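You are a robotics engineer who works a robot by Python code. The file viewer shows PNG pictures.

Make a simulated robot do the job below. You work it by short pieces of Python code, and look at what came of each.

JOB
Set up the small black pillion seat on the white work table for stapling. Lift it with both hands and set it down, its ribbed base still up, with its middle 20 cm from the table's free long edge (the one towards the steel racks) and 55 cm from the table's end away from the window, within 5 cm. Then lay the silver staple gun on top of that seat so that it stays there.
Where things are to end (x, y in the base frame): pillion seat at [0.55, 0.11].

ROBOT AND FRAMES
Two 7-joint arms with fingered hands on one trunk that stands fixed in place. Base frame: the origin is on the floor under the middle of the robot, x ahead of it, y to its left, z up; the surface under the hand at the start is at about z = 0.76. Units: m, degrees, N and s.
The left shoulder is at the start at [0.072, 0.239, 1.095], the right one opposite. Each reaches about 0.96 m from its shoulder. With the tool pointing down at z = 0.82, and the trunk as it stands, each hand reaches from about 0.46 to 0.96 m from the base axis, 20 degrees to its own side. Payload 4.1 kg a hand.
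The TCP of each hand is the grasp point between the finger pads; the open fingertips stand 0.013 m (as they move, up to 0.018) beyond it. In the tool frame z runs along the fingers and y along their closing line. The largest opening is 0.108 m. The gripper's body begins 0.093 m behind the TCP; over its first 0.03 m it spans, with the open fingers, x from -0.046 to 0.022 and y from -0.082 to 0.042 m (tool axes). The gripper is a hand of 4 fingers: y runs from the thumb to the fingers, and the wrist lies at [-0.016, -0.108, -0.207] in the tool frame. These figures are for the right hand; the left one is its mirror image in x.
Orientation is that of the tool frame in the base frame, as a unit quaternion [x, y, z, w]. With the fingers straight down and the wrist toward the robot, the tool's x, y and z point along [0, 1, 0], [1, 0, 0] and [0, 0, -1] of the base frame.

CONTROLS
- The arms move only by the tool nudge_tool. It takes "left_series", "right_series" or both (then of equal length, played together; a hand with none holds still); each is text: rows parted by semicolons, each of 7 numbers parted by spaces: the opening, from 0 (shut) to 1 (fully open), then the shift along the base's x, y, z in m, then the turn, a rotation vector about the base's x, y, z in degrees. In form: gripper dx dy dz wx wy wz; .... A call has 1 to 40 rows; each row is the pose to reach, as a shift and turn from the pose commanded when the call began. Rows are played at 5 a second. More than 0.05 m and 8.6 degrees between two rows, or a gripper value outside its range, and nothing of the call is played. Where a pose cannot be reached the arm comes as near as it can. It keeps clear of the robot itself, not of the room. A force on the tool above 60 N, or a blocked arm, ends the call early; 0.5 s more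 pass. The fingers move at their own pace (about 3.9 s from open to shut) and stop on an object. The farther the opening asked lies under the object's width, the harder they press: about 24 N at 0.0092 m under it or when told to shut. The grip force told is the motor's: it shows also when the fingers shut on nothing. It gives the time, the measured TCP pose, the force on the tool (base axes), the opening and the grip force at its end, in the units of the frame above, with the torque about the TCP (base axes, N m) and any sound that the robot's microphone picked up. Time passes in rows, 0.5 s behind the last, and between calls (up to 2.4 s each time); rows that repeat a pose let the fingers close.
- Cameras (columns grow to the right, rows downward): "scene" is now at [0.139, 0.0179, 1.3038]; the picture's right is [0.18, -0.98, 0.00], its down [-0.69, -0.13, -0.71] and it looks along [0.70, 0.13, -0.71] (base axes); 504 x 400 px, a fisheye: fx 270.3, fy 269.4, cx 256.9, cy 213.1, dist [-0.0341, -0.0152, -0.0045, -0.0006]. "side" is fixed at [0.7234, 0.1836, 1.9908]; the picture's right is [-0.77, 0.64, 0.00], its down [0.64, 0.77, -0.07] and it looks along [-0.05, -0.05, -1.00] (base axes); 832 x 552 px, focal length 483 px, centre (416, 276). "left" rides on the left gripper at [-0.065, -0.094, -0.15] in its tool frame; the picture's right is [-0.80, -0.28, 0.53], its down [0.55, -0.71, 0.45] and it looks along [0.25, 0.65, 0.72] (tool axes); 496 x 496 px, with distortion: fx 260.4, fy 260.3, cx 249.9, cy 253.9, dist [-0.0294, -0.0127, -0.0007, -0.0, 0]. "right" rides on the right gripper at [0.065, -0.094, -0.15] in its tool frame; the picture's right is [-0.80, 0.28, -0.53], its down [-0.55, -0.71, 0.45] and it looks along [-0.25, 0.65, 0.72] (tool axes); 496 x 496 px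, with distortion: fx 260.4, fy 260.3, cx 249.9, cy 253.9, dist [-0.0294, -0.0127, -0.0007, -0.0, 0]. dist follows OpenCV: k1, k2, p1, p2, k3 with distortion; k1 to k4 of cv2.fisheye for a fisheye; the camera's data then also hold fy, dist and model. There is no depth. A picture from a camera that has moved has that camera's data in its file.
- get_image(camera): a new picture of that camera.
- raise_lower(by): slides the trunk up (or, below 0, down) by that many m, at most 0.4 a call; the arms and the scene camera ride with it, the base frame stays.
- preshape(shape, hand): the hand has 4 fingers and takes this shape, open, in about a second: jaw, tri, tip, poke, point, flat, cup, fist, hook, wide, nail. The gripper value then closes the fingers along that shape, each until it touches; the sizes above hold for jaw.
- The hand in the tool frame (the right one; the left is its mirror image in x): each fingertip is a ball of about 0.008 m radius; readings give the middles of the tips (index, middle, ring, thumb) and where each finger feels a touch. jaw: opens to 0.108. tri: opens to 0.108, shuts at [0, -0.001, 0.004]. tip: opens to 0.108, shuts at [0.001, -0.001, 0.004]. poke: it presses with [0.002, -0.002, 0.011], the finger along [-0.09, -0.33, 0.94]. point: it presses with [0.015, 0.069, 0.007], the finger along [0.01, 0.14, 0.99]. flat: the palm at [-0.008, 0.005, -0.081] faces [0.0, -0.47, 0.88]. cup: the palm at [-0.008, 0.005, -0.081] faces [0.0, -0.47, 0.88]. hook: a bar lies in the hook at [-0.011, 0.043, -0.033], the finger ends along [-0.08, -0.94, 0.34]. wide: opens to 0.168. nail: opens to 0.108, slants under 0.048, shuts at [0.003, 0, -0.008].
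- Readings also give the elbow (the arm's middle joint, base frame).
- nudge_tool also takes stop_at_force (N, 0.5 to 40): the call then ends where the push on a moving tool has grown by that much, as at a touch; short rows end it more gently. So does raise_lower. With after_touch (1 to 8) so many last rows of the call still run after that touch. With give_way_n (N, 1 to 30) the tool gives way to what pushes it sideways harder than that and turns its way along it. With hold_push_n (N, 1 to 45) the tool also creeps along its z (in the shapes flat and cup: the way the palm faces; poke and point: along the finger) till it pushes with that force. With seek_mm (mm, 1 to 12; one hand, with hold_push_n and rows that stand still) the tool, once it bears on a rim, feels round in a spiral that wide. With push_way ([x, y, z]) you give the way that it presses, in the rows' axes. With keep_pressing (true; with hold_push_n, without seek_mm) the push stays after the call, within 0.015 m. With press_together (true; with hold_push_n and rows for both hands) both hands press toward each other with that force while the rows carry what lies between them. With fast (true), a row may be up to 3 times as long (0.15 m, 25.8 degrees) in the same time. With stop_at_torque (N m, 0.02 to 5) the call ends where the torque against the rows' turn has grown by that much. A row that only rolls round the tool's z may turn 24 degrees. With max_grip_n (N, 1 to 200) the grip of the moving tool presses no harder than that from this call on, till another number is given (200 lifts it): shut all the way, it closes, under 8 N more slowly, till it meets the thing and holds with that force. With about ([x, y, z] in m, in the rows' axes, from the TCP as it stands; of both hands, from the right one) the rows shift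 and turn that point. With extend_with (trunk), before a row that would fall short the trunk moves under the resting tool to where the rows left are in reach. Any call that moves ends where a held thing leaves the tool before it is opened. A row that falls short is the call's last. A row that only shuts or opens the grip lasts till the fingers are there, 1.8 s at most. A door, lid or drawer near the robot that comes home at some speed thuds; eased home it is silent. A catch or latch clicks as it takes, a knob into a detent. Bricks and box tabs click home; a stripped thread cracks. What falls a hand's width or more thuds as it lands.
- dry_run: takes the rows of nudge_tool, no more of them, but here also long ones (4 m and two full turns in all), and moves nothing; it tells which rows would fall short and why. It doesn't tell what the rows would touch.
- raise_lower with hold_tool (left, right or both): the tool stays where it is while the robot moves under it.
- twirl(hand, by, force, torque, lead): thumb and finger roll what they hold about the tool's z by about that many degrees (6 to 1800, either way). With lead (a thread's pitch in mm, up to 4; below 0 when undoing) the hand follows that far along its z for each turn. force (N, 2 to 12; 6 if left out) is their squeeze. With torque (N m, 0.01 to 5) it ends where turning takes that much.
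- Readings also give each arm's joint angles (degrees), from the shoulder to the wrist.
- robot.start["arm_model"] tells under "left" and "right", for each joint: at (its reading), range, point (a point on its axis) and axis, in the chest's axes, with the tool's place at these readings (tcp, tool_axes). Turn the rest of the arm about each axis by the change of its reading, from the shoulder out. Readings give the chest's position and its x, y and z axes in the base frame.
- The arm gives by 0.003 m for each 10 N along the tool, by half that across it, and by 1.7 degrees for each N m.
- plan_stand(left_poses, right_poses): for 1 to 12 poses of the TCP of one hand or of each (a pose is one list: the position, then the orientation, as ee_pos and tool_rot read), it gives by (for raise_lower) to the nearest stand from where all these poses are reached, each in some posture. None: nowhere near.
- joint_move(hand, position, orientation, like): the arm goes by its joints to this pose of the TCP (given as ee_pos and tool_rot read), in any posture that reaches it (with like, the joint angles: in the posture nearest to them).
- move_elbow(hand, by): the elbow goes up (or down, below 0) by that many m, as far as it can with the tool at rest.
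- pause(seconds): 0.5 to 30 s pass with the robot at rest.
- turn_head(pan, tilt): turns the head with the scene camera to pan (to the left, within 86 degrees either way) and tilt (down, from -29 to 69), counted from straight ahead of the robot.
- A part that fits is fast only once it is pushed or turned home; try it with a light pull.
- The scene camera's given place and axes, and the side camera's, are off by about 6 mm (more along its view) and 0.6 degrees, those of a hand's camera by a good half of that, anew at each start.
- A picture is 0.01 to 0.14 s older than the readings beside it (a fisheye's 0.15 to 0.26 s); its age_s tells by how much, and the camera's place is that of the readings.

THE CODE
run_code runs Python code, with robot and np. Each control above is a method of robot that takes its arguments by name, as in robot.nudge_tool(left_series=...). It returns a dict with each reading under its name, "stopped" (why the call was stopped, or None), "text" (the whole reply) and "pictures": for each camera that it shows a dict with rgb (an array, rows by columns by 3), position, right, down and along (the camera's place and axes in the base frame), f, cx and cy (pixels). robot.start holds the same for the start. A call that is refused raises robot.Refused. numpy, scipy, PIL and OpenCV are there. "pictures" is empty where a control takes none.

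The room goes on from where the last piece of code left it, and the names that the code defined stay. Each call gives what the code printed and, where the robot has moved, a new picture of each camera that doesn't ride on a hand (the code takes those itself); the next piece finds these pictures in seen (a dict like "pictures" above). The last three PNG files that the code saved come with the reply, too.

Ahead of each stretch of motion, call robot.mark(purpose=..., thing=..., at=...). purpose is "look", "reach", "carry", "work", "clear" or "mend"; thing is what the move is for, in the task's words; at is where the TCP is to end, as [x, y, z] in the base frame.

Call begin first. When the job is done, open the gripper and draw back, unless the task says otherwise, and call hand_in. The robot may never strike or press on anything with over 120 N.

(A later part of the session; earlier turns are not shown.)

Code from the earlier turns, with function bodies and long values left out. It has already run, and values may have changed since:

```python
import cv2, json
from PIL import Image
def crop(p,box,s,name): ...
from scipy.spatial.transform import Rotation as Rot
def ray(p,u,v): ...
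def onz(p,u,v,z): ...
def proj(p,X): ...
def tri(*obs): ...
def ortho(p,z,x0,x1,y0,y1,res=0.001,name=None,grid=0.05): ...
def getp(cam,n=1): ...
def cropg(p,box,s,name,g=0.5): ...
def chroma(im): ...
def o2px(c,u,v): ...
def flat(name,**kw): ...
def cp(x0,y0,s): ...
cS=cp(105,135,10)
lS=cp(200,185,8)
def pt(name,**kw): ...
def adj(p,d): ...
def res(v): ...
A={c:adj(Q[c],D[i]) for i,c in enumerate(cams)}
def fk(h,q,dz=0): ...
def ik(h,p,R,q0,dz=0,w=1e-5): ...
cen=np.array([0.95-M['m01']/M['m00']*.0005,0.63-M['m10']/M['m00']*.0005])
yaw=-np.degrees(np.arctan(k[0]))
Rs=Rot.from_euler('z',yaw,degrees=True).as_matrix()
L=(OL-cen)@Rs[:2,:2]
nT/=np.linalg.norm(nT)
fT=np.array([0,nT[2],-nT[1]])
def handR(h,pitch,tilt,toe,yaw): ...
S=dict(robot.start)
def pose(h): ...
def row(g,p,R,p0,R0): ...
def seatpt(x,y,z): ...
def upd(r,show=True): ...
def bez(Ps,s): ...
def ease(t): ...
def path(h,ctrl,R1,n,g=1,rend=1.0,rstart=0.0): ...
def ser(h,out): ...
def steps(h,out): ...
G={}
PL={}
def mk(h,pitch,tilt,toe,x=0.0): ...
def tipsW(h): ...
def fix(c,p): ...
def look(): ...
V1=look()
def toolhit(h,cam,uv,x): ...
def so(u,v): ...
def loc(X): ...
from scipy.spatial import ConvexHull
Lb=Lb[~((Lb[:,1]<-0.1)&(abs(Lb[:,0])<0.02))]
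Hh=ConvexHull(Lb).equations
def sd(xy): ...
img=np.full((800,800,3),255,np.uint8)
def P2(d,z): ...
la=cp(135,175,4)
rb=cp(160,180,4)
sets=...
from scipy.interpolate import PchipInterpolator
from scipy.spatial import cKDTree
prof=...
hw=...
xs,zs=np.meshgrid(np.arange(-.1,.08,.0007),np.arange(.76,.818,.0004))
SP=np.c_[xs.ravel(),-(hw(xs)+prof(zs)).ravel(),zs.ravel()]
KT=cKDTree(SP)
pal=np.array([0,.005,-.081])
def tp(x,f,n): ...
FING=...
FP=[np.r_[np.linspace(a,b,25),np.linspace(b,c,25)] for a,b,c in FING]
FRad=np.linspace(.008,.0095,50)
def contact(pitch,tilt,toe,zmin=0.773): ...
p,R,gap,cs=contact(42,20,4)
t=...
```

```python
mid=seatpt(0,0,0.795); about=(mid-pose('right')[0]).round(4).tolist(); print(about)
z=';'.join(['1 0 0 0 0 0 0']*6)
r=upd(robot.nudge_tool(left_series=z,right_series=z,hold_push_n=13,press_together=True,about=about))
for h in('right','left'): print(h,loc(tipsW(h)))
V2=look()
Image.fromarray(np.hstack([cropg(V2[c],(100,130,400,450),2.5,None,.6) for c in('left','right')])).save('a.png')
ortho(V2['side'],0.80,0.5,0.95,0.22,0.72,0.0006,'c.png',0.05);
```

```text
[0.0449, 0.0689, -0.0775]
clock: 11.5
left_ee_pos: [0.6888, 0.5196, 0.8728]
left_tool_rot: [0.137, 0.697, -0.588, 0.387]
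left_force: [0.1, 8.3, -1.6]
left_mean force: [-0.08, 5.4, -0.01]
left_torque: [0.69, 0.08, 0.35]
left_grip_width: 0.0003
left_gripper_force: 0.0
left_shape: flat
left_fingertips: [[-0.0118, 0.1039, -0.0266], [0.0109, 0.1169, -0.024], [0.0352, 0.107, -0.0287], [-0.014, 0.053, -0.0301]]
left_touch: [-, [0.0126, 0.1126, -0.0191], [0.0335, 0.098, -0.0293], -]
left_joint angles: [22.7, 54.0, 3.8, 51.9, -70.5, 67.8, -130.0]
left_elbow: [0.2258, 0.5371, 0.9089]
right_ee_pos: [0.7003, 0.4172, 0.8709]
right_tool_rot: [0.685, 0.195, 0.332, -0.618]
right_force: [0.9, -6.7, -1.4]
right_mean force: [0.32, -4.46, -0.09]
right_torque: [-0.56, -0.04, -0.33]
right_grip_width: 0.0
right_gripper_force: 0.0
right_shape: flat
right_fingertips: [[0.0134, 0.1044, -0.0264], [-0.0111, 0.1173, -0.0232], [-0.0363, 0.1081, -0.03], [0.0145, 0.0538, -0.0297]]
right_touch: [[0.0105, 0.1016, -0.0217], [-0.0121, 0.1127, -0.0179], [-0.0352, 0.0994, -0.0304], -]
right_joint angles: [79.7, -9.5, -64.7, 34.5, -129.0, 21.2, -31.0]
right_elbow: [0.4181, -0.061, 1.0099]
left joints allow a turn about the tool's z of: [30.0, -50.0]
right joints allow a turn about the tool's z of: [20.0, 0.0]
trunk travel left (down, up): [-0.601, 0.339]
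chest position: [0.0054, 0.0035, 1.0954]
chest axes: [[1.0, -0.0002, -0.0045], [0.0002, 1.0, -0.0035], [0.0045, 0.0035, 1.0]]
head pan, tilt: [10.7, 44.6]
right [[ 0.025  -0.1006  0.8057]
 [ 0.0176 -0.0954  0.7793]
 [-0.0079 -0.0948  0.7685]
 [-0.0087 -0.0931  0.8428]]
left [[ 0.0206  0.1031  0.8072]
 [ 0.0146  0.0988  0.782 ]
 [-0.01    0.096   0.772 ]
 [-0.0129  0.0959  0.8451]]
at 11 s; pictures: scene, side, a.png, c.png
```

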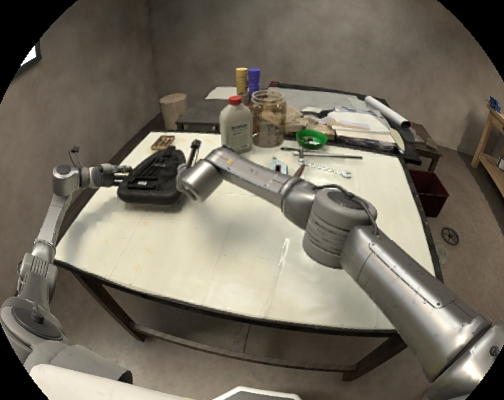

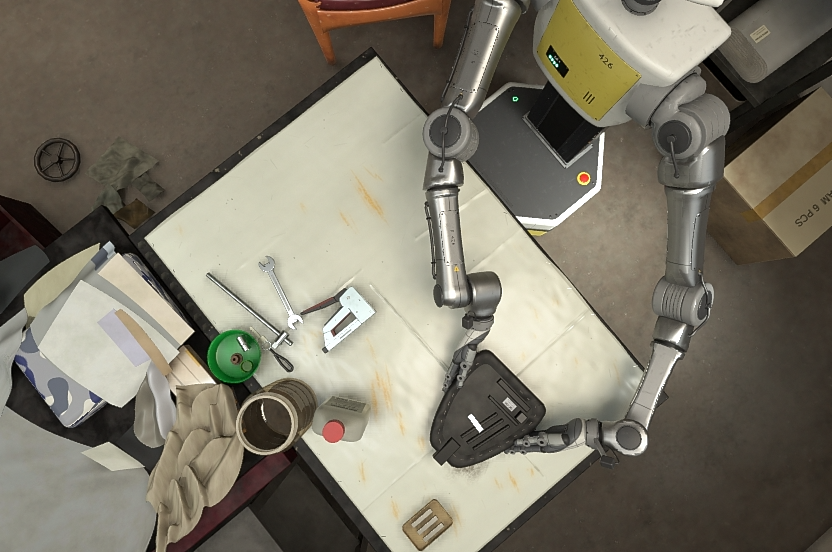

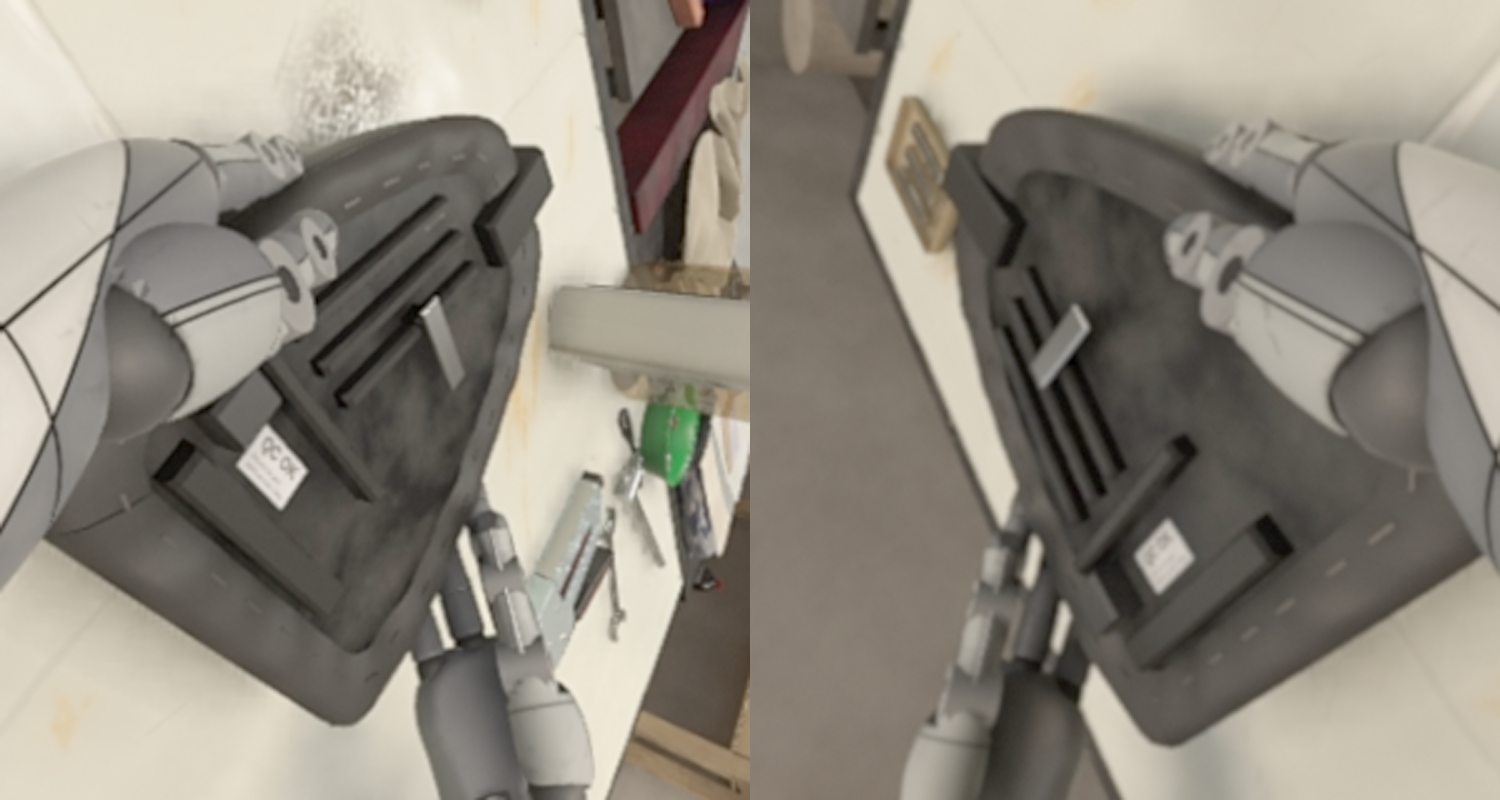

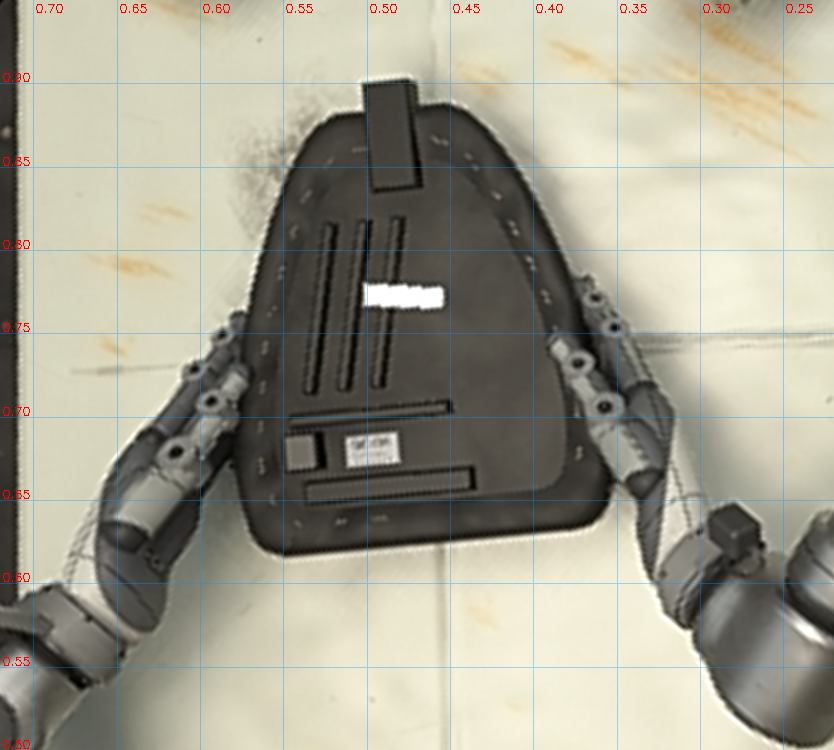

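```python
about=(mid-pose('right')[0]).round(4).tolist()
rows=[(0,-.001,.002),(-.001,-.003,.006),(-.002,-.006,.012),(-.004,-.010,.020),(-.006,-.014,.028),(-.008,-.018,.035),(-.010,-.021,.039)]
z=';'.join('1 %.4f %.4f %.4f 0 0 0'%r_ for r_ in rows)
robot.mark(purpose='carry',thing='pillion seat',at=[0.50,0.06,0.872])
r=upd(robot.nudge_tool(left_series=z,right_series=z,hold_push_n=12,press_together=True,about=about))
for h in('right','left'): print(h,loc(tipsW(h)))
V2=look()
Image.fromarray(np.hstack([cropg(V2[c],(100,130,400,450),2.5,None,.6) for c in('left','right')])).save('a.png')
cropg(V2['scene'],(80,115,230,225),6,'b.png',.6)
ortho(V2['side'],0.85,0.5,0.95,0.22,0.72,0.0006,'c.png',0.05);
```

```text
clock: 13.4
left_ee_pos: [0.6794, 0.4972, 0.9095]
left_tool_rot: [0.136, 0.701, -0.583, 0.386]
left_force: [-1.0, 12.0, -2.3]
left_torque: [0.91, 0.17, 0.51]
left_grip_width: 0.0003
left_gripper_force: 0.0
left_shape: flat
left_fingertips: [[-0.0128, 0.1057, -0.0284], [0.0107, 0.1147, -0.0218], [0.0347, 0.1053, -0.0264], [-0.014, 0.053, -0.0301]]
left_touch: [-, [0.0122, 0.1116, -0.0175], [0.033, 0.0973, -0.0269], -]
left_joint angles: [19.5, 56.8, 4.4, 62.5, -71.5, 65.4, -121.0]
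left_elbow: [0.2054, 0.5515, 0.9159]
right_ee_pos: [0.6895, 0.3935, 0.9106]
right_tool_rot: [0.691, 0.193, 0.334, -0.611]
right_force: [0.1, -12.6, -3.1]
right_torque: [-0.93, 0.04, -0.48]
right_grip_width: 0.1039
right_gripper_force: 0.2
right_shape: flat
right_fingertips: [[0.0122, 0.1029, -0.0254], [-0.0108, 0.1139, -0.0203], [-0.0359, 0.1054, -0.0241], [0.0145, 0.0538, -0.0297]]
right_touch: [-, [-0.0123, 0.1115, -0.0167], [-0.0342, 0.0956, -0.0295], -]
right_joint angles: [80.1, -2.1, -63.4, 50.8, -137.8, 31.5, -19.6]
right_elbow: [0.4411, -0.1025, 1.0228]
left joints allow a turn about the tool's z of: [40.0, -60.0]
right joints allow a turn about the tool's z of: [50.0, -10.0]
trunk travel left (down, up): [-0.601, 0.339]
chest position: [0.0057, 0.0029, 1.0959]
chest axes: [[1.0, 0.0, -0.005], [0.0, 1.0, -0.0035], [0.005, 0.0035, 1.0]]
head pan, tilt: [10.7, 44.6]
right [[ 0.01   -0.1236  0.8462]
 [ 0.003  -0.1167  0.8221]
 [-0.0211 -0.1134  0.8108]
 [-0.0221 -0.1167  0.8831]]
left [[ 0.0102  0.085   0.8437]
 [ 0.0021  0.076   0.8207]
 [-0.0219  0.0734  0.8106]
 [-0.0244  0.0749  0.8821]]
at 14 s; pictures: scene, side, a.png, b.png, c.png
```

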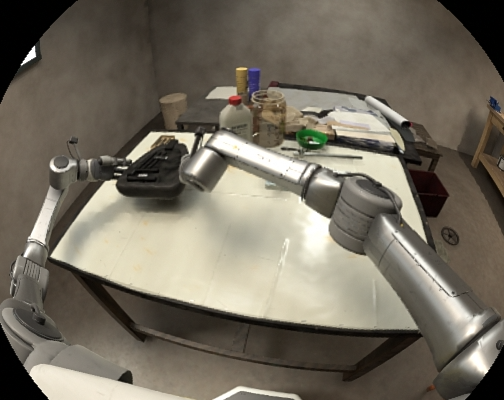

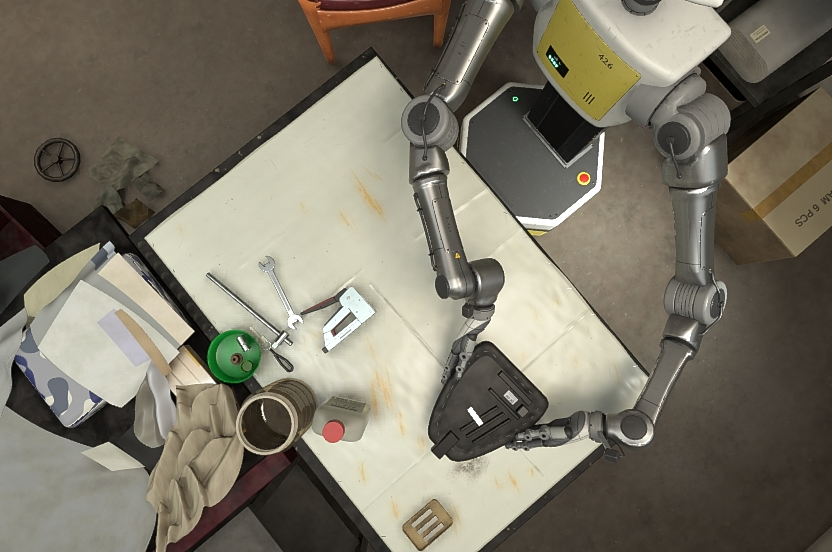

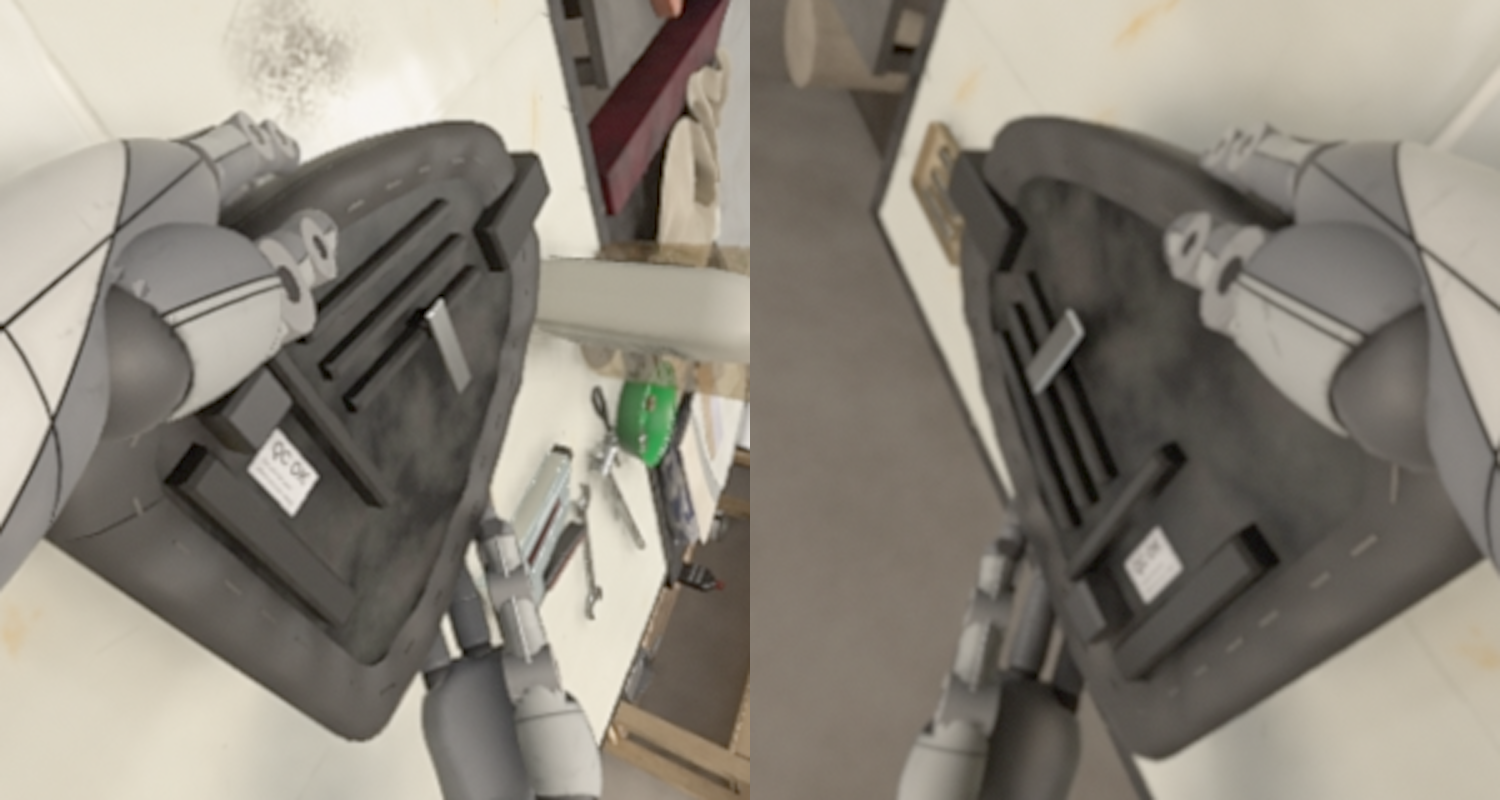

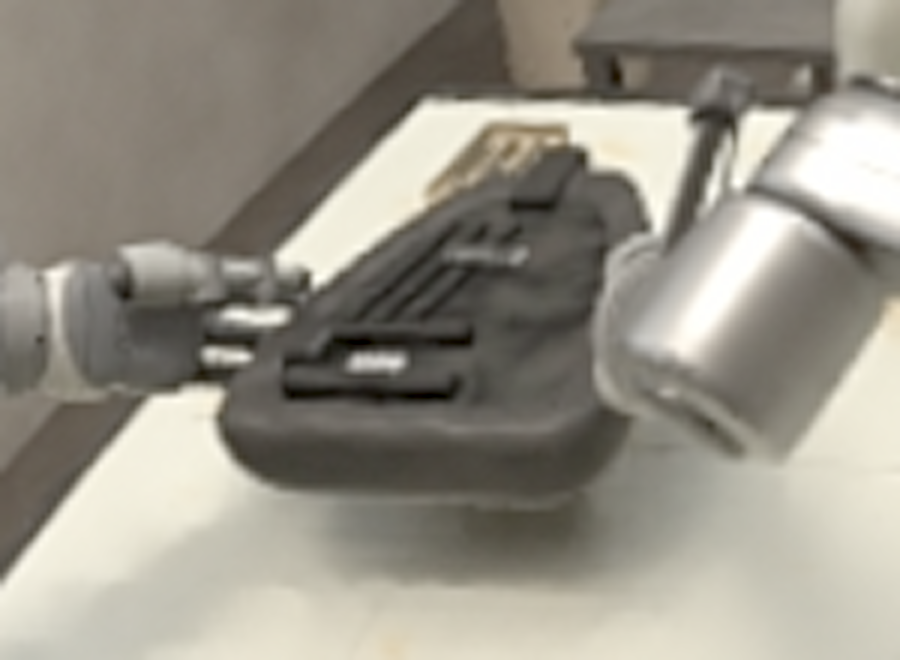

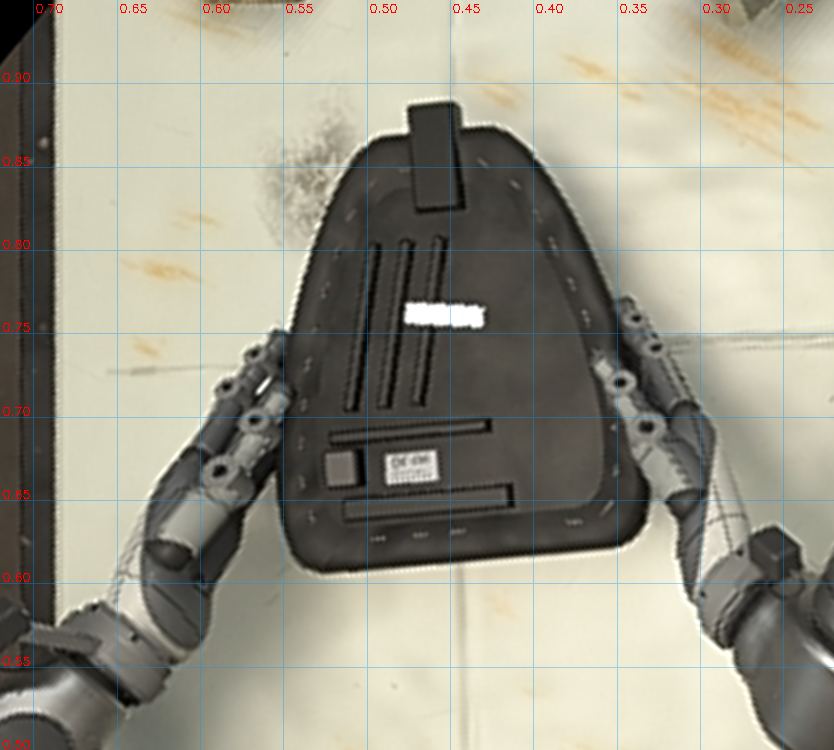

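```python
about=(np.array([0.731,0.448,0.833])-pose('right')[0]).round(4).tolist()
sh=np.array([-0.189,-0.335,0])
rows=[]; N=22
for i in range(1,N+1):
    t=i/N; e=ease(min(1,t/0.92))
    zz=0.035*ease(min(1,t/0.3))-0.058*ease(max(0,(t-0.6)/0.45))
    rows.append(sh*e+[0,0,zz])
zl=rows[-1][2]
for zz in np.linspace(zl,-0.038,5)[1:]: rows.append(sh+[0,0,zz])
print(np.array(rows).round(3).tolist())
z=';'.join('1 %.4f %.4f %.4f 0 0 0'%tuple(r_) for r_ in rows)
t=robot.dry_run(left_series=z,right_series=z)['text']; print(t)
if t.startswith('every'):
    robot.mark(purpose='carry',thing='pillion seat',at=(pose('right')[0]+rows[-1]).round(3).tolist())
    r=upd(robot.nudge_tool(left_series=z,right_series=z,hold_push_n=12,press_together=True,about=about))
    for h in('right','left'): print(h,tipsW(h))
    V3=look()
    Image.fromarray(np.hstack([cropg(V3[c],(0,0,496,496),1.6,None,.6) for c in('left','right')])).save('a.png')
    ortho(V3['side'],0.81,0.33,0.78,-0.14,0.36,0.0006,'c.png',0.05);
```

```text
[[-0.001, -0.002, 0.002], [-0.005, -0.009, 0.008], [-0.011, -0.02, 0.015], [-0.019, -0.034, 0.023], [-0.029, -0.051, 0.03], [-0.04, -0.071, 0.034], [-0.052, -0.092, 0.035], [-0.065, -0.116, 0.035], [-0.079, -0.14, 0.035], [-0.093, -0.165, 0.035], [-0.107, -0.189, 0.035], [-0.121, -0.214, 0.035], [-0.134, -0.237, 0.035], [-0.146, -0.259, 0.034], [-0.158, -0.279, 0.03], [-0.168, -0.297, 0.024], [-0.176, -0.312, 0.016], [-0.183, -0.324, 0.007], [-0.187, -0.331, -0.001], [-0.189, -0.335, -0.01], [-0.189, -0.335, -0.016], [-0.189, -0.335, -0.021], [-0.189, -0.335, -0.025], [-0.189, -0.335, -0.03], [-0.189, -0.335, -0.034], [-0.189, -0.335, -0.038]]
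every row is in reach
left fingertips at the last pose, as now bent (base frame): [[0.557, 0.212, 0.809], [0.55, 0.204, 0.784], [0.526, 0.197, 0.775], [0.523, 0.202, 0.846]]
right fingertips at the last pose, as now bent (base frame): [[0.571, 0.024, 0.808], [0.563, 0.032, 0.784], [0.539, 0.031, 0.773], [0.538, 0.027, 0.845]]
clock: 19.9
left_ee_pos: [0.4908, 0.1522, 0.9198]
left_tool_rot: [0.191, 0.707, -0.535, 0.421]
left_force: [-0.8, -5.0, 24.8]
left_torque: [1.2, -0.73, -0.03]
left_grip_width: 0.1038
left_gripper_force: 0.1
left_shape: flat
left_fingertips: [[-0.012, 0.1045, -0.0264], [0.0117, 0.1146, -0.0209], [0.0388, 0.1052, -0.0259], [-0.014, 0.053, -0.0301]]
left_touch: [-, -, [0.0431, 0.0969, -0.0379], -]
left_joint angles: [4.3, 53.0, -4.9, 136.4, -128.5, 51.2, -50.6]
left_elbow: [0.1267, 0.5413, 0.8673]
right_ee_pos: [0.4935, 0.0703, 0.8881]
right_tool_rot: [0.677, 0.196, 0.33, -0.628]
right_force: [-1.1, 0.7, 0.3]
right_torque: [0.0, -0.02, -0.03]
right_grip_width: 0.0001
right_gripper_force: 0.1
right_shape: flat
right_fingertips: [[0.013, 0.1047, -0.0278], [-0.0108, 0.1155, -0.0207], [-0.0354, 0.1048, -0.0261], [0.0145, 0.0538, -0.0297]]
right_joint angles: [48.2, 44.8, -56.8, 129.8, -154.2, 50.5, -4.6]
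right_elbow: [0.3583, -0.4488, 0.9387]
left joints allow a turn about the tool's z of: [170.0, -330.0]
right joints allow a turn about the tool's z of: [310.0, -10.0]
trunk travel left (down, up): [-0.603, 0.337]
chest position: [0.0005, -0.0013, 1.0958]
chest axes: [[1.0, -0.0001, -0.0006], [0.0001, 1.0, 0.0008], [0.0006, -0.0008, 1.0]]
head pan, tilt: [10.7, 44.6]
stops so far: 1, the hardest at 62 N
stopped in row 25 (left hand): the force on the tool passed its limit at 62 N (the readings are from after the stop); the commanded pose is now the measured one
right [[0.5683 0.0271 0.8214]
 [0.5603 0.0361 0.7972]
 [0.5345 0.0359 0.7878]
 [0.5343 0.0318 0.8592]]
left [[0.5627 0.2156 0.8691]
 [0.5585 0.2099 0.8437]
 [0.5343 0.2063 0.828 ]
 [0.5252 0.2011 0.9016]]
at 20 s; hardest force stop 62 N; pictures: scene, side, a.png, c.png
```

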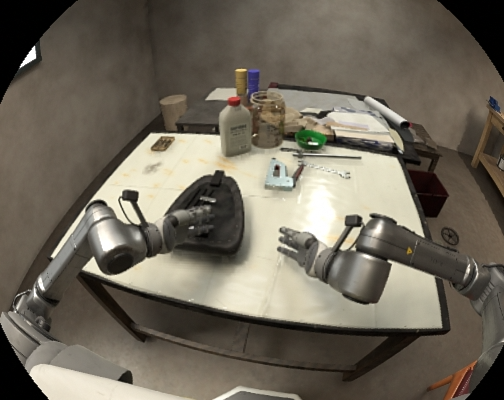

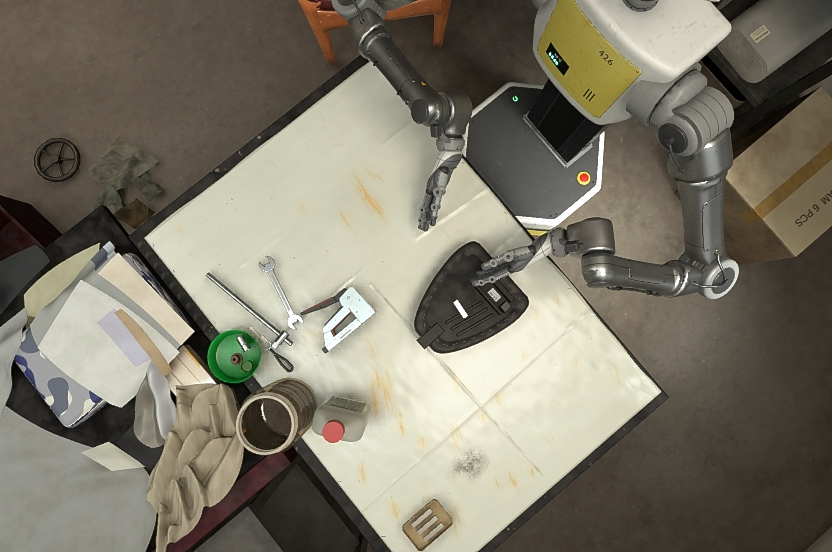

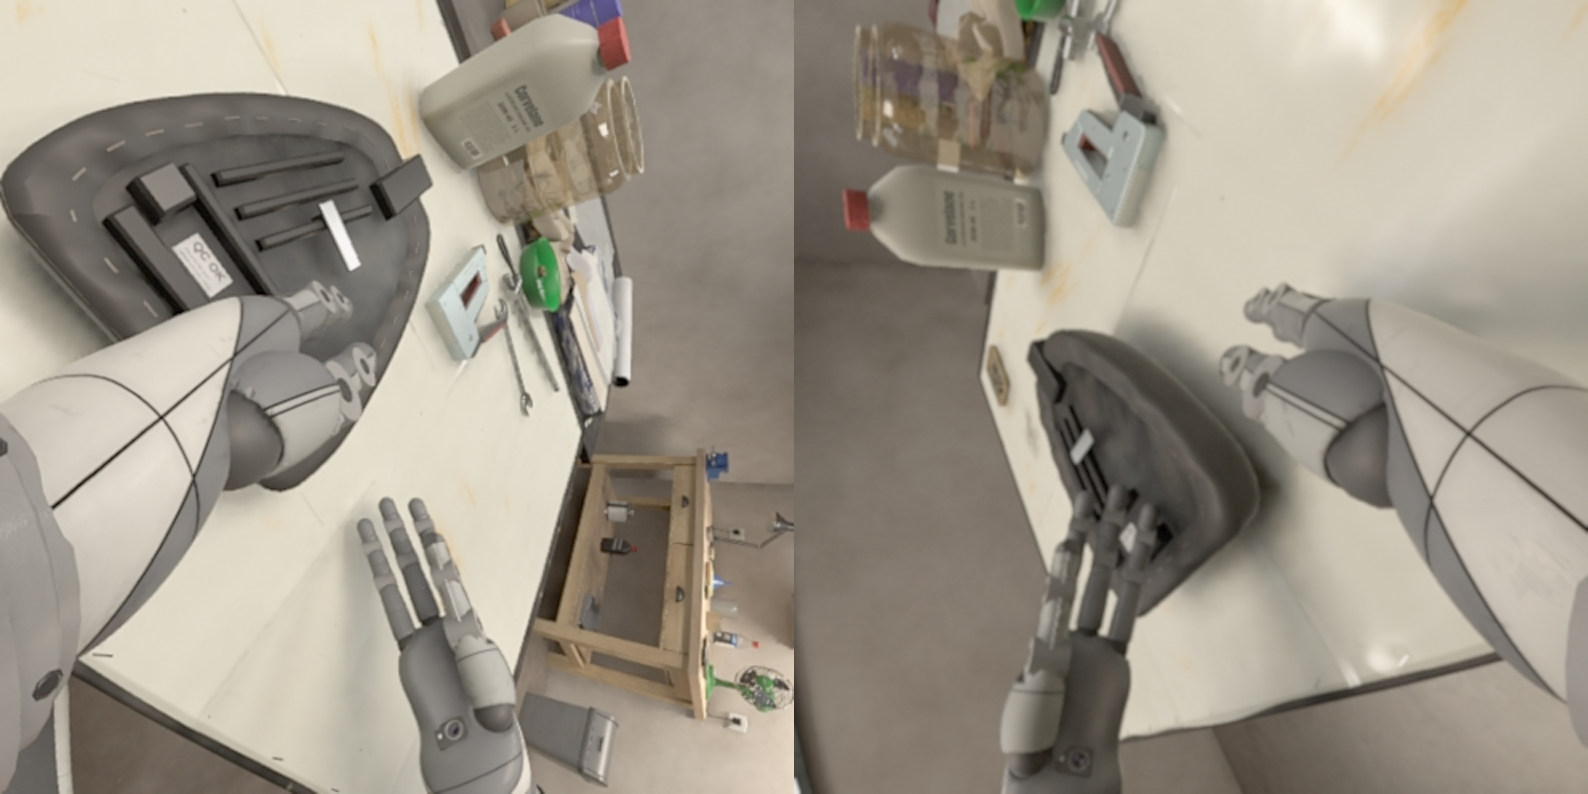

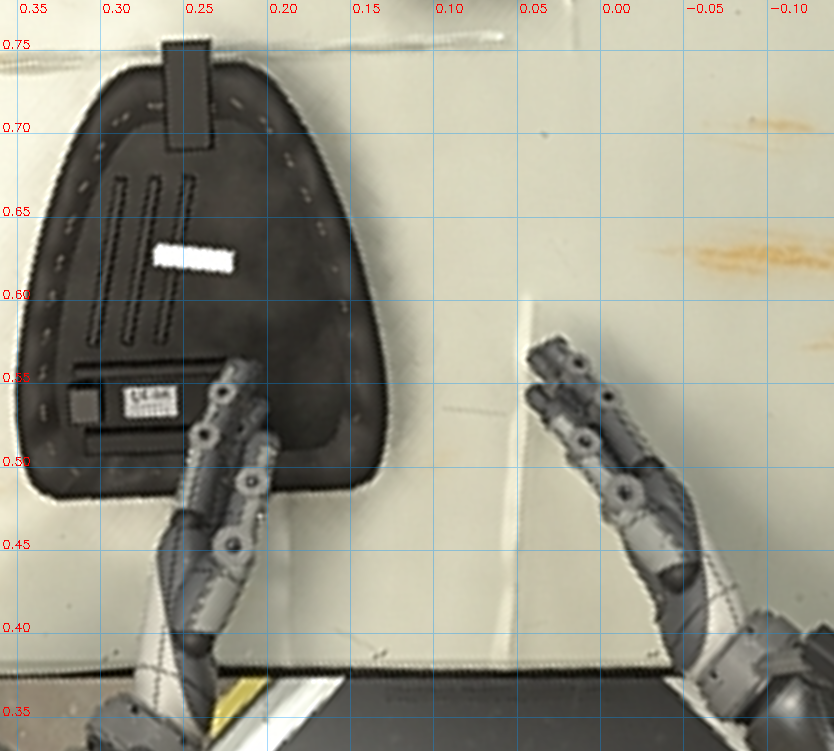

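```python
cen0=cen.copy(); Rs0=Rs.copy(); yaw0=yaw
def seatfit(cam,c,yw,z=0.807):
    g=np.asarray(cam['rgb']).mean(2).astype(np.float32)
    from scipy.ndimage import map_coordinates
    from scipy.optimize import minimize
    Lq=Lb[::6]; Lq=Lq[sd(Lq)>-0.002]; nn=Hh[(Lq@Hh[:,:2].T+Hh[:,2]).argmax(1),:2]
    def sc(v):
        R=Rot.from_euler('z',v[2]*300,degrees=True).as_matrix()[:2,:2]; s=0
        for d in(0.002,0.005):
            for sg in(1,-1):
                W=(Lq+sg*d*nn)@R.T+v[:2]; uv=proj(cam,np.c_[W,np.full(len(W),z)]); s+=sg*map_coordinates(g,[uv[:,1],uv[:,0]],order=1).mean()
        return -s
    v0=np.r_[c,yw/300]; s=minimize(sc,v0,method='Nelder-Mead',options=dict(initial_simplex=np.r_[[v0],v0+0.004*np.eye(3)],xatol=1e-5))
    return s.x[:2],s.x[2]*300,-s.fun
print(seatfit(A['side'],cen0,yaw0))
cen,yaw,q_=seatfit(V3['side'],[0.598,0.241],2); Rs=Rot.from_euler('z',yaw,degrees=True).as_matrix(); print(cen,yaw,q_)
def clampR(h,dl,toe):
    s=1 if h=='right' else -1; d=np.radians(dl)
    y=np.array([0,-s*np.sin(d),-np.cos(d)]); z=np.array([0,s*np.cos(d),-np.sin(d)])
    return Rot.from_euler('z',yaw+s*toe,degrees=True).as_matrix()@np.c_[np.cross(y,z),y,z]
def clamp(h,dl=35,toe=9):
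    s=-1 if h=='right' else 1
    R=clampR(h,dl,toe); return seatpt(-0.003,s*0.097,0.779)-R@[s*0.01,0.030,0.004],R
kw={}
for h,s in(('right',-1),('left',1)):
    p,R=G[h]=clamp(h); pre=p-0.06*R[:,2]+[0,0,0.055]; p0=pose(h)[0]
    ctrl=[(p0+pre)/2+[0,-0.005,0.02],pre] if h=='right' else [p0+[0,0,0.10],pre+[-0.03,-0.04,0.12],pre]
    PL[h]=path(h,ctrl,R,15,rstart=0.12); print(h,p,pre,steps(h,PL[h]))
    q=S[h+'_joint angles']; tips=np.array(S[h+'_fingertips'])
    for g,pp,RR in PL[h]:
        q,e=ik(h,pp,RR,q); t=pp+tips@RR.T; print(pp,loc(t[t[:,2].argmin()]),q.round(),round(e,4))
    sh=np.r_[[0.542,0.112]-cen,0]
    ex=[(1,p,R),(1,p+[0,0,.05],R),(1,p+sh+[0,0,.05],R),(1,p+sh,R),(1,p+sh-0.07*R[:,2],R)]
    for g,pp,RR in ex: q,e=ik(h,pp,RR,q); print('  ',q.round(),round(e,4),fk(h,q)[2][3])
    kw[h+'_series']=ser(h,PL[h]+ex)
print(robot.dry_run(**kw)['text'])
```

```text
(array([0.7414, 0.4713]), np.float64(4.566525322290356), np.float64(275.7460632324219))
[0.5999 0.2411] 2.206765563964319 246.11398315429688
right [0.6077 0.1596 0.8059] [0.6173 0.1114 0.8953] (np.float64(0.013), np.float64(6.2))
[0.495  0.0707 0.8887] [-0.0716 -0.2021  0.7884] [  49.   45.  -57.  130. -154.   50.   -5.] 0.0
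[0.4994 0.0718 0.8903] [-0.0673 -0.2012  0.79  ] [  49.   45.  -57.  129. -153.   50.   -5.] 0.0
[0.5062 0.0736 0.8925] [-0.0621 -0.2008  0.792 ] [  51.   45.  -57.  127. -150.   50.   -5.] 0.0
[0.515  0.076  0.8951] [-0.0568 -0.2014  0.7943] [  54.   45.  -58.  125. -145.   50.   -7.] 0.0
[0.5254 0.079  0.8976] [-0.0516 -0.2026  0.7967] [  58.   45.  -59.  122. -138.   51.   -9.] 0.0
[0.537  0.0825 0.8997] [-0.0463 -0.2043  0.7994] [  62.   45.  -60.  118. -130.   51.  -13.] 0.0
[0.5493 0.0864 0.9012] [-0.0411 -0.2064  0.8023] [  65.   44.  -61.  112. -120.   53.  -18.] 0.0
[0.5619 0.0905 0.902 ] [-0.0085 -0.2065  0.8054] [  68.   42.  -62.  107. -112.   56.  -23.] 0.0
[0.5742 0.0948 0.9019] [-0.0035 -0.2083  0.8063] [  71.   40.  -62.  100. -104.   61.  -29.] 0.0
[0.5857 0.099  0.9011] [ 0.0012 -0.2099  0.8075] [ 73.  37. -63.  93. -98.  66. -33.] 0.0
[0.5961 0.1029 0.8997] [ 0.0055 -0.2114  0.8088] [ 75.  35. -63.  87. -93.  70. -37.] 0.0
[0.6048 0.1063 0.8982] [ 0.0092 -0.2125  0.8102] [ 77.  32. -63.  81. -90.  75. -40.] 0.0
[0.6115 0.109  0.8967] [ 0.0121 -0.2134  0.8114] [ 78.  30. -64.  75. -88.  78. -43.] 0.0
[0.6158 0.1108 0.8957] [ 0.014  -0.2139  0.8122] [ 79.  28. -64.  72. -86.  80. -44.] 0.0
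[0.6173 0.1114 0.8953] [ 0.0147 -0.2141  0.8125] [ 80.  28. -64.  70. -86.  81. -45.] 0.0
   [ 75.  19. -68.  64. -91.  74. -46.] 0.0 [ 0.4644 -0.2457  1.0224]
   [ 79.  21. -67.  66. -89.  78. -44.] 0.0 [ 0.4698 -0.2482  1.0499]
   [ 71.  41. -65.  92. -88.  78. -39.] 0.0 [ 0.4367 -0.3877  1.0454]
   [ 67.  39. -67.  91. -92.  74. -41.] 0.0 [ 0.4315 -0.3861  1.0185]
   [ 68.  47. -64.  93. -87.  77. -45.] 0.0 [ 0.4147 -0.4295  1.0432]
left [0.6014 0.3229 0.8059] [0.6072 0.3717 0.8953] (np.float64(0.032), np.float64(6.7))
[0.4909 0.1523 0.9239] [-0.0668 -0.0322  0.8321] [   5.   53.   -5.  137. -128.   52.  -50.] 0.0
[0.4916 0.1538 0.9354] [-0.0661 -0.0307  0.8436] [   6.   54.   -4.  137. -127.   54.  -49.] 0.0
[0.4945 0.1598 0.952 ] [-0.0647 -0.0241  0.8597] [   9.   56.   -2.  137. -123.   56.  -48.] 0.0
[0.5011 0.1734 0.9693] [-0.0615 -0.0092  0.8761] [  12.   60.   -0.  135. -116.   58.  -49.] 0.0
[0.5116 0.1946 0.9824] [-0.056   0.0139  0.8884] [  14.   63.    1.  130. -108.   61.  -52.] 0.0
[0.5245 0.2207 0.9893] [-0.0492  0.0425  0.8949] [  17.   66.    1.  124. -100.   65.  -57.] 0.0
[0.5388 0.249  0.9899] [-0.0419  0.0738  0.8958] [ 19.  68.   0. 117. -94.  70. -62.] 0.0
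[0.5534 0.2773 0.9845] [-0.0348  0.1055  0.8918] [ 23.  70.  -2. 110. -89.  76. -67.] 0.0
[0.5673 0.3038 0.9739] [-0.0282  0.1355  0.8838] [ 27.  70.  -6. 102. -87.  82. -71.] 0.0
[0.5798 0.3267 0.9592] [0.0063 0.1596 0.8707] [ 32.  70. -10.  94. -87.  88. -75.] 0.0
[0.5902 0.3449 0.942 ] [0.0103 0.1806 0.8547] [ 36.  69. -14.  87. -87.  93. -79.] 0.0
[0.598  0.3579 0.9245] [0.0126 0.1962 0.839 ] [ 39.  67. -18.  81. -89.  98. -82.] 0.0
[0.6033 0.3661 0.9094] [0.0136 0.2064 0.8257] [ 42.  66. -21.  77. -90. 101. -84.] 0.0
[0.6063 0.3703 0.8991] [0.0138 0.2121 0.8167] [ 43.  65. -23.  74. -91. 102. -85.] 0.0
[0.6072 0.3717 0.8953] [0.0138 0.2139 0.8134] [ 44.  65. -24.  73. -91. 103. -86.] 0.0
   [ 38.  59. -26.  77. -96.  95. -82.] 0.0 [0.2866 0.5355 0.9657]
   [ 41.  61. -25.  79. -94.  99. -80.] 0.0 [0.2936 0.5398 0.9878]
   [ 41.  55. -27.  99. -96.  98. -57.] 0.0 [0.3086 0.5156 0.958 ]
   [ 37.  54. -29.  97. -99.  94. -60.] 0.0 [0.2959 0.5134 0.936 ]
   [ 37.  60. -25.  95. -94.  97. -66.] 0.0 [0.2819 0.5387 0.9658]
every row is in reach
left fingertips at the last pose, as now bent (base frame): [[0.569, 0.336, 0.768], [0.545, 0.338, 0.757], [0.519, 0.339, 0.768], [0.571, 0.309, 0.811]]
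right fingertips at the last pose, as now bent (base frame): [[0.593, -0.101, 0.774], [0.57, -0.107, 0.761], [0.546, -0.11, 0.772], [0.589, -0.075, 0.817]]
at 20 s; pictures: scene, side
```

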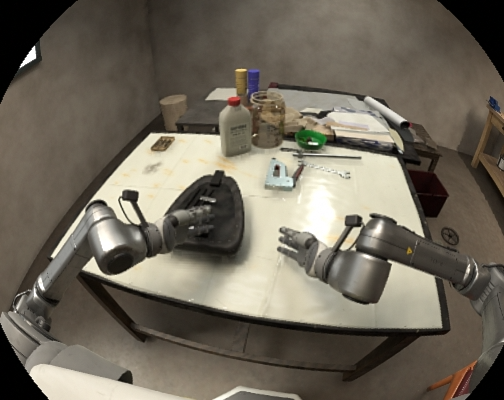

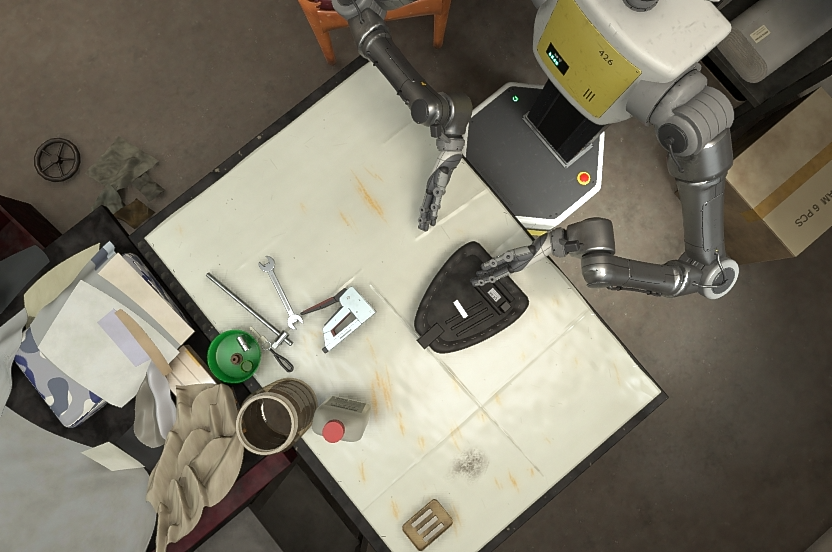

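```python
robot.mark(purpose='mend',thing='pillion seat',at=G['right'][0].round(3).tolist())
r=upd(robot.nudge_tool(left_series=ser('left',PL['left']),right_series=ser('right',PL['right'])),False); print(r['stopped'])
if not r['stopped']:
    upd(robot.preshape(shape='jaw',hand='right'),False); upd(robot.preshape(shape='jaw',hand='left'))
for h in('right','left'): print(h,loc(tipsW(h)),pose(h)[0]-PL[h][-1][1],np.degrees(Rot.from_matrix(pose(h)[1]@G[h][1].T).as_rotvec()))
V4=look()
print(seatfit(V4['side'],cen,yaw))
Image.fromarray(np.hstack([cropg(V4[c],(0,0,496,496),1.6,None,.6) for c in('left','right')])).save('a.png')
cropg(V4['scene'],(80,115,360,285),4,'b.png',.7)
ortho(V4['side'],0.81,0.38,0.83,-0.01,0.49,0.0006,'c.png',0.05);
```

```text
None
clock: 26.1
left_ee_pos: [0.6099, 0.376, 0.8894]
left_tool_rot: [0.03, 0.886, -0.462, -0.03]
left_force: [0.1, 0.7, -0.1]
left_torque: [0.04, -0.03, -0.01]
left_grip_width: 0.1041
left_gripper_force: 0.0
left_shape: jaw
left_fingertips: [[-0.0093, 0.0637, 0.0027], [0.0097, 0.0638, 0.0036], [0.0283, 0.0657, -0.001], [0.0064, -0.054, 0.0035]]
left_joint angles: [44.3, 66.4, -27.0, 73.0, -88.9, 100.9, -83.4]
left_elbow: [0.2859, 0.5525, 1.0265]
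right_ee_pos: [0.6212, 0.114, 0.8921]
right_tool_rot: [0.883, 0.088, -0.045, -0.459]
right_force: [-0.4, 0.1, -1.0]
right_torque: [0.01, -0.01, 0.01]
right_grip_width: 0.1048
right_gripper_force: 0.0
right_shape: jaw
right_fingertips: [[0.0076, 0.0624, 0.0046], [-0.0096, 0.0625, 0.0037], [-0.0282, 0.0623, 0.0], [-0.0074, -0.0615, 0.0022]]
right_joint angles: [81.3, 28.5, -68.2, 71.1, -83.2, 78.3, -45.1]
right_elbow: [0.4722, -0.291, 1.0837]
trunk travel left (down, up): [-0.603, 0.337]
chest position: [0.0051, 0.002, 1.0956]
chest axes: [[1.0, 0.0, -0.0047], [0.0, 1.0, -0.0018], [0.0047, 0.0018, 1.0]]
head pan, tilt: [10.7, 44.6]
stops so far: 1, the hardest at 62 N
right [[ 0.0291 -0.1583  0.8384]
 [ 0.0122 -0.1618  0.8388]
 [-0.0057 -0.1676  0.8411]
 [ 0.0031 -0.0923  0.9412]] [ 0.0039  0.0026 -0.0032] [-0.0588 -0.0885  0.1367]
left [[ 0.0272  0.1675  0.8354]
 [ 0.0082  0.1691  0.8353]
 [-0.0097  0.1761  0.8368]
 [ 0.0059  0.1016  0.9319]] [ 0.0027  0.0043 -0.0059] [0.0077 1.464  2.1553]
(array([0.5912, 0.2446]), np.float64(-5.312223525932006), np.float64(266.12432861328125))
at 26 s; pictures: scene, side, a.png, b.png, c.png
```

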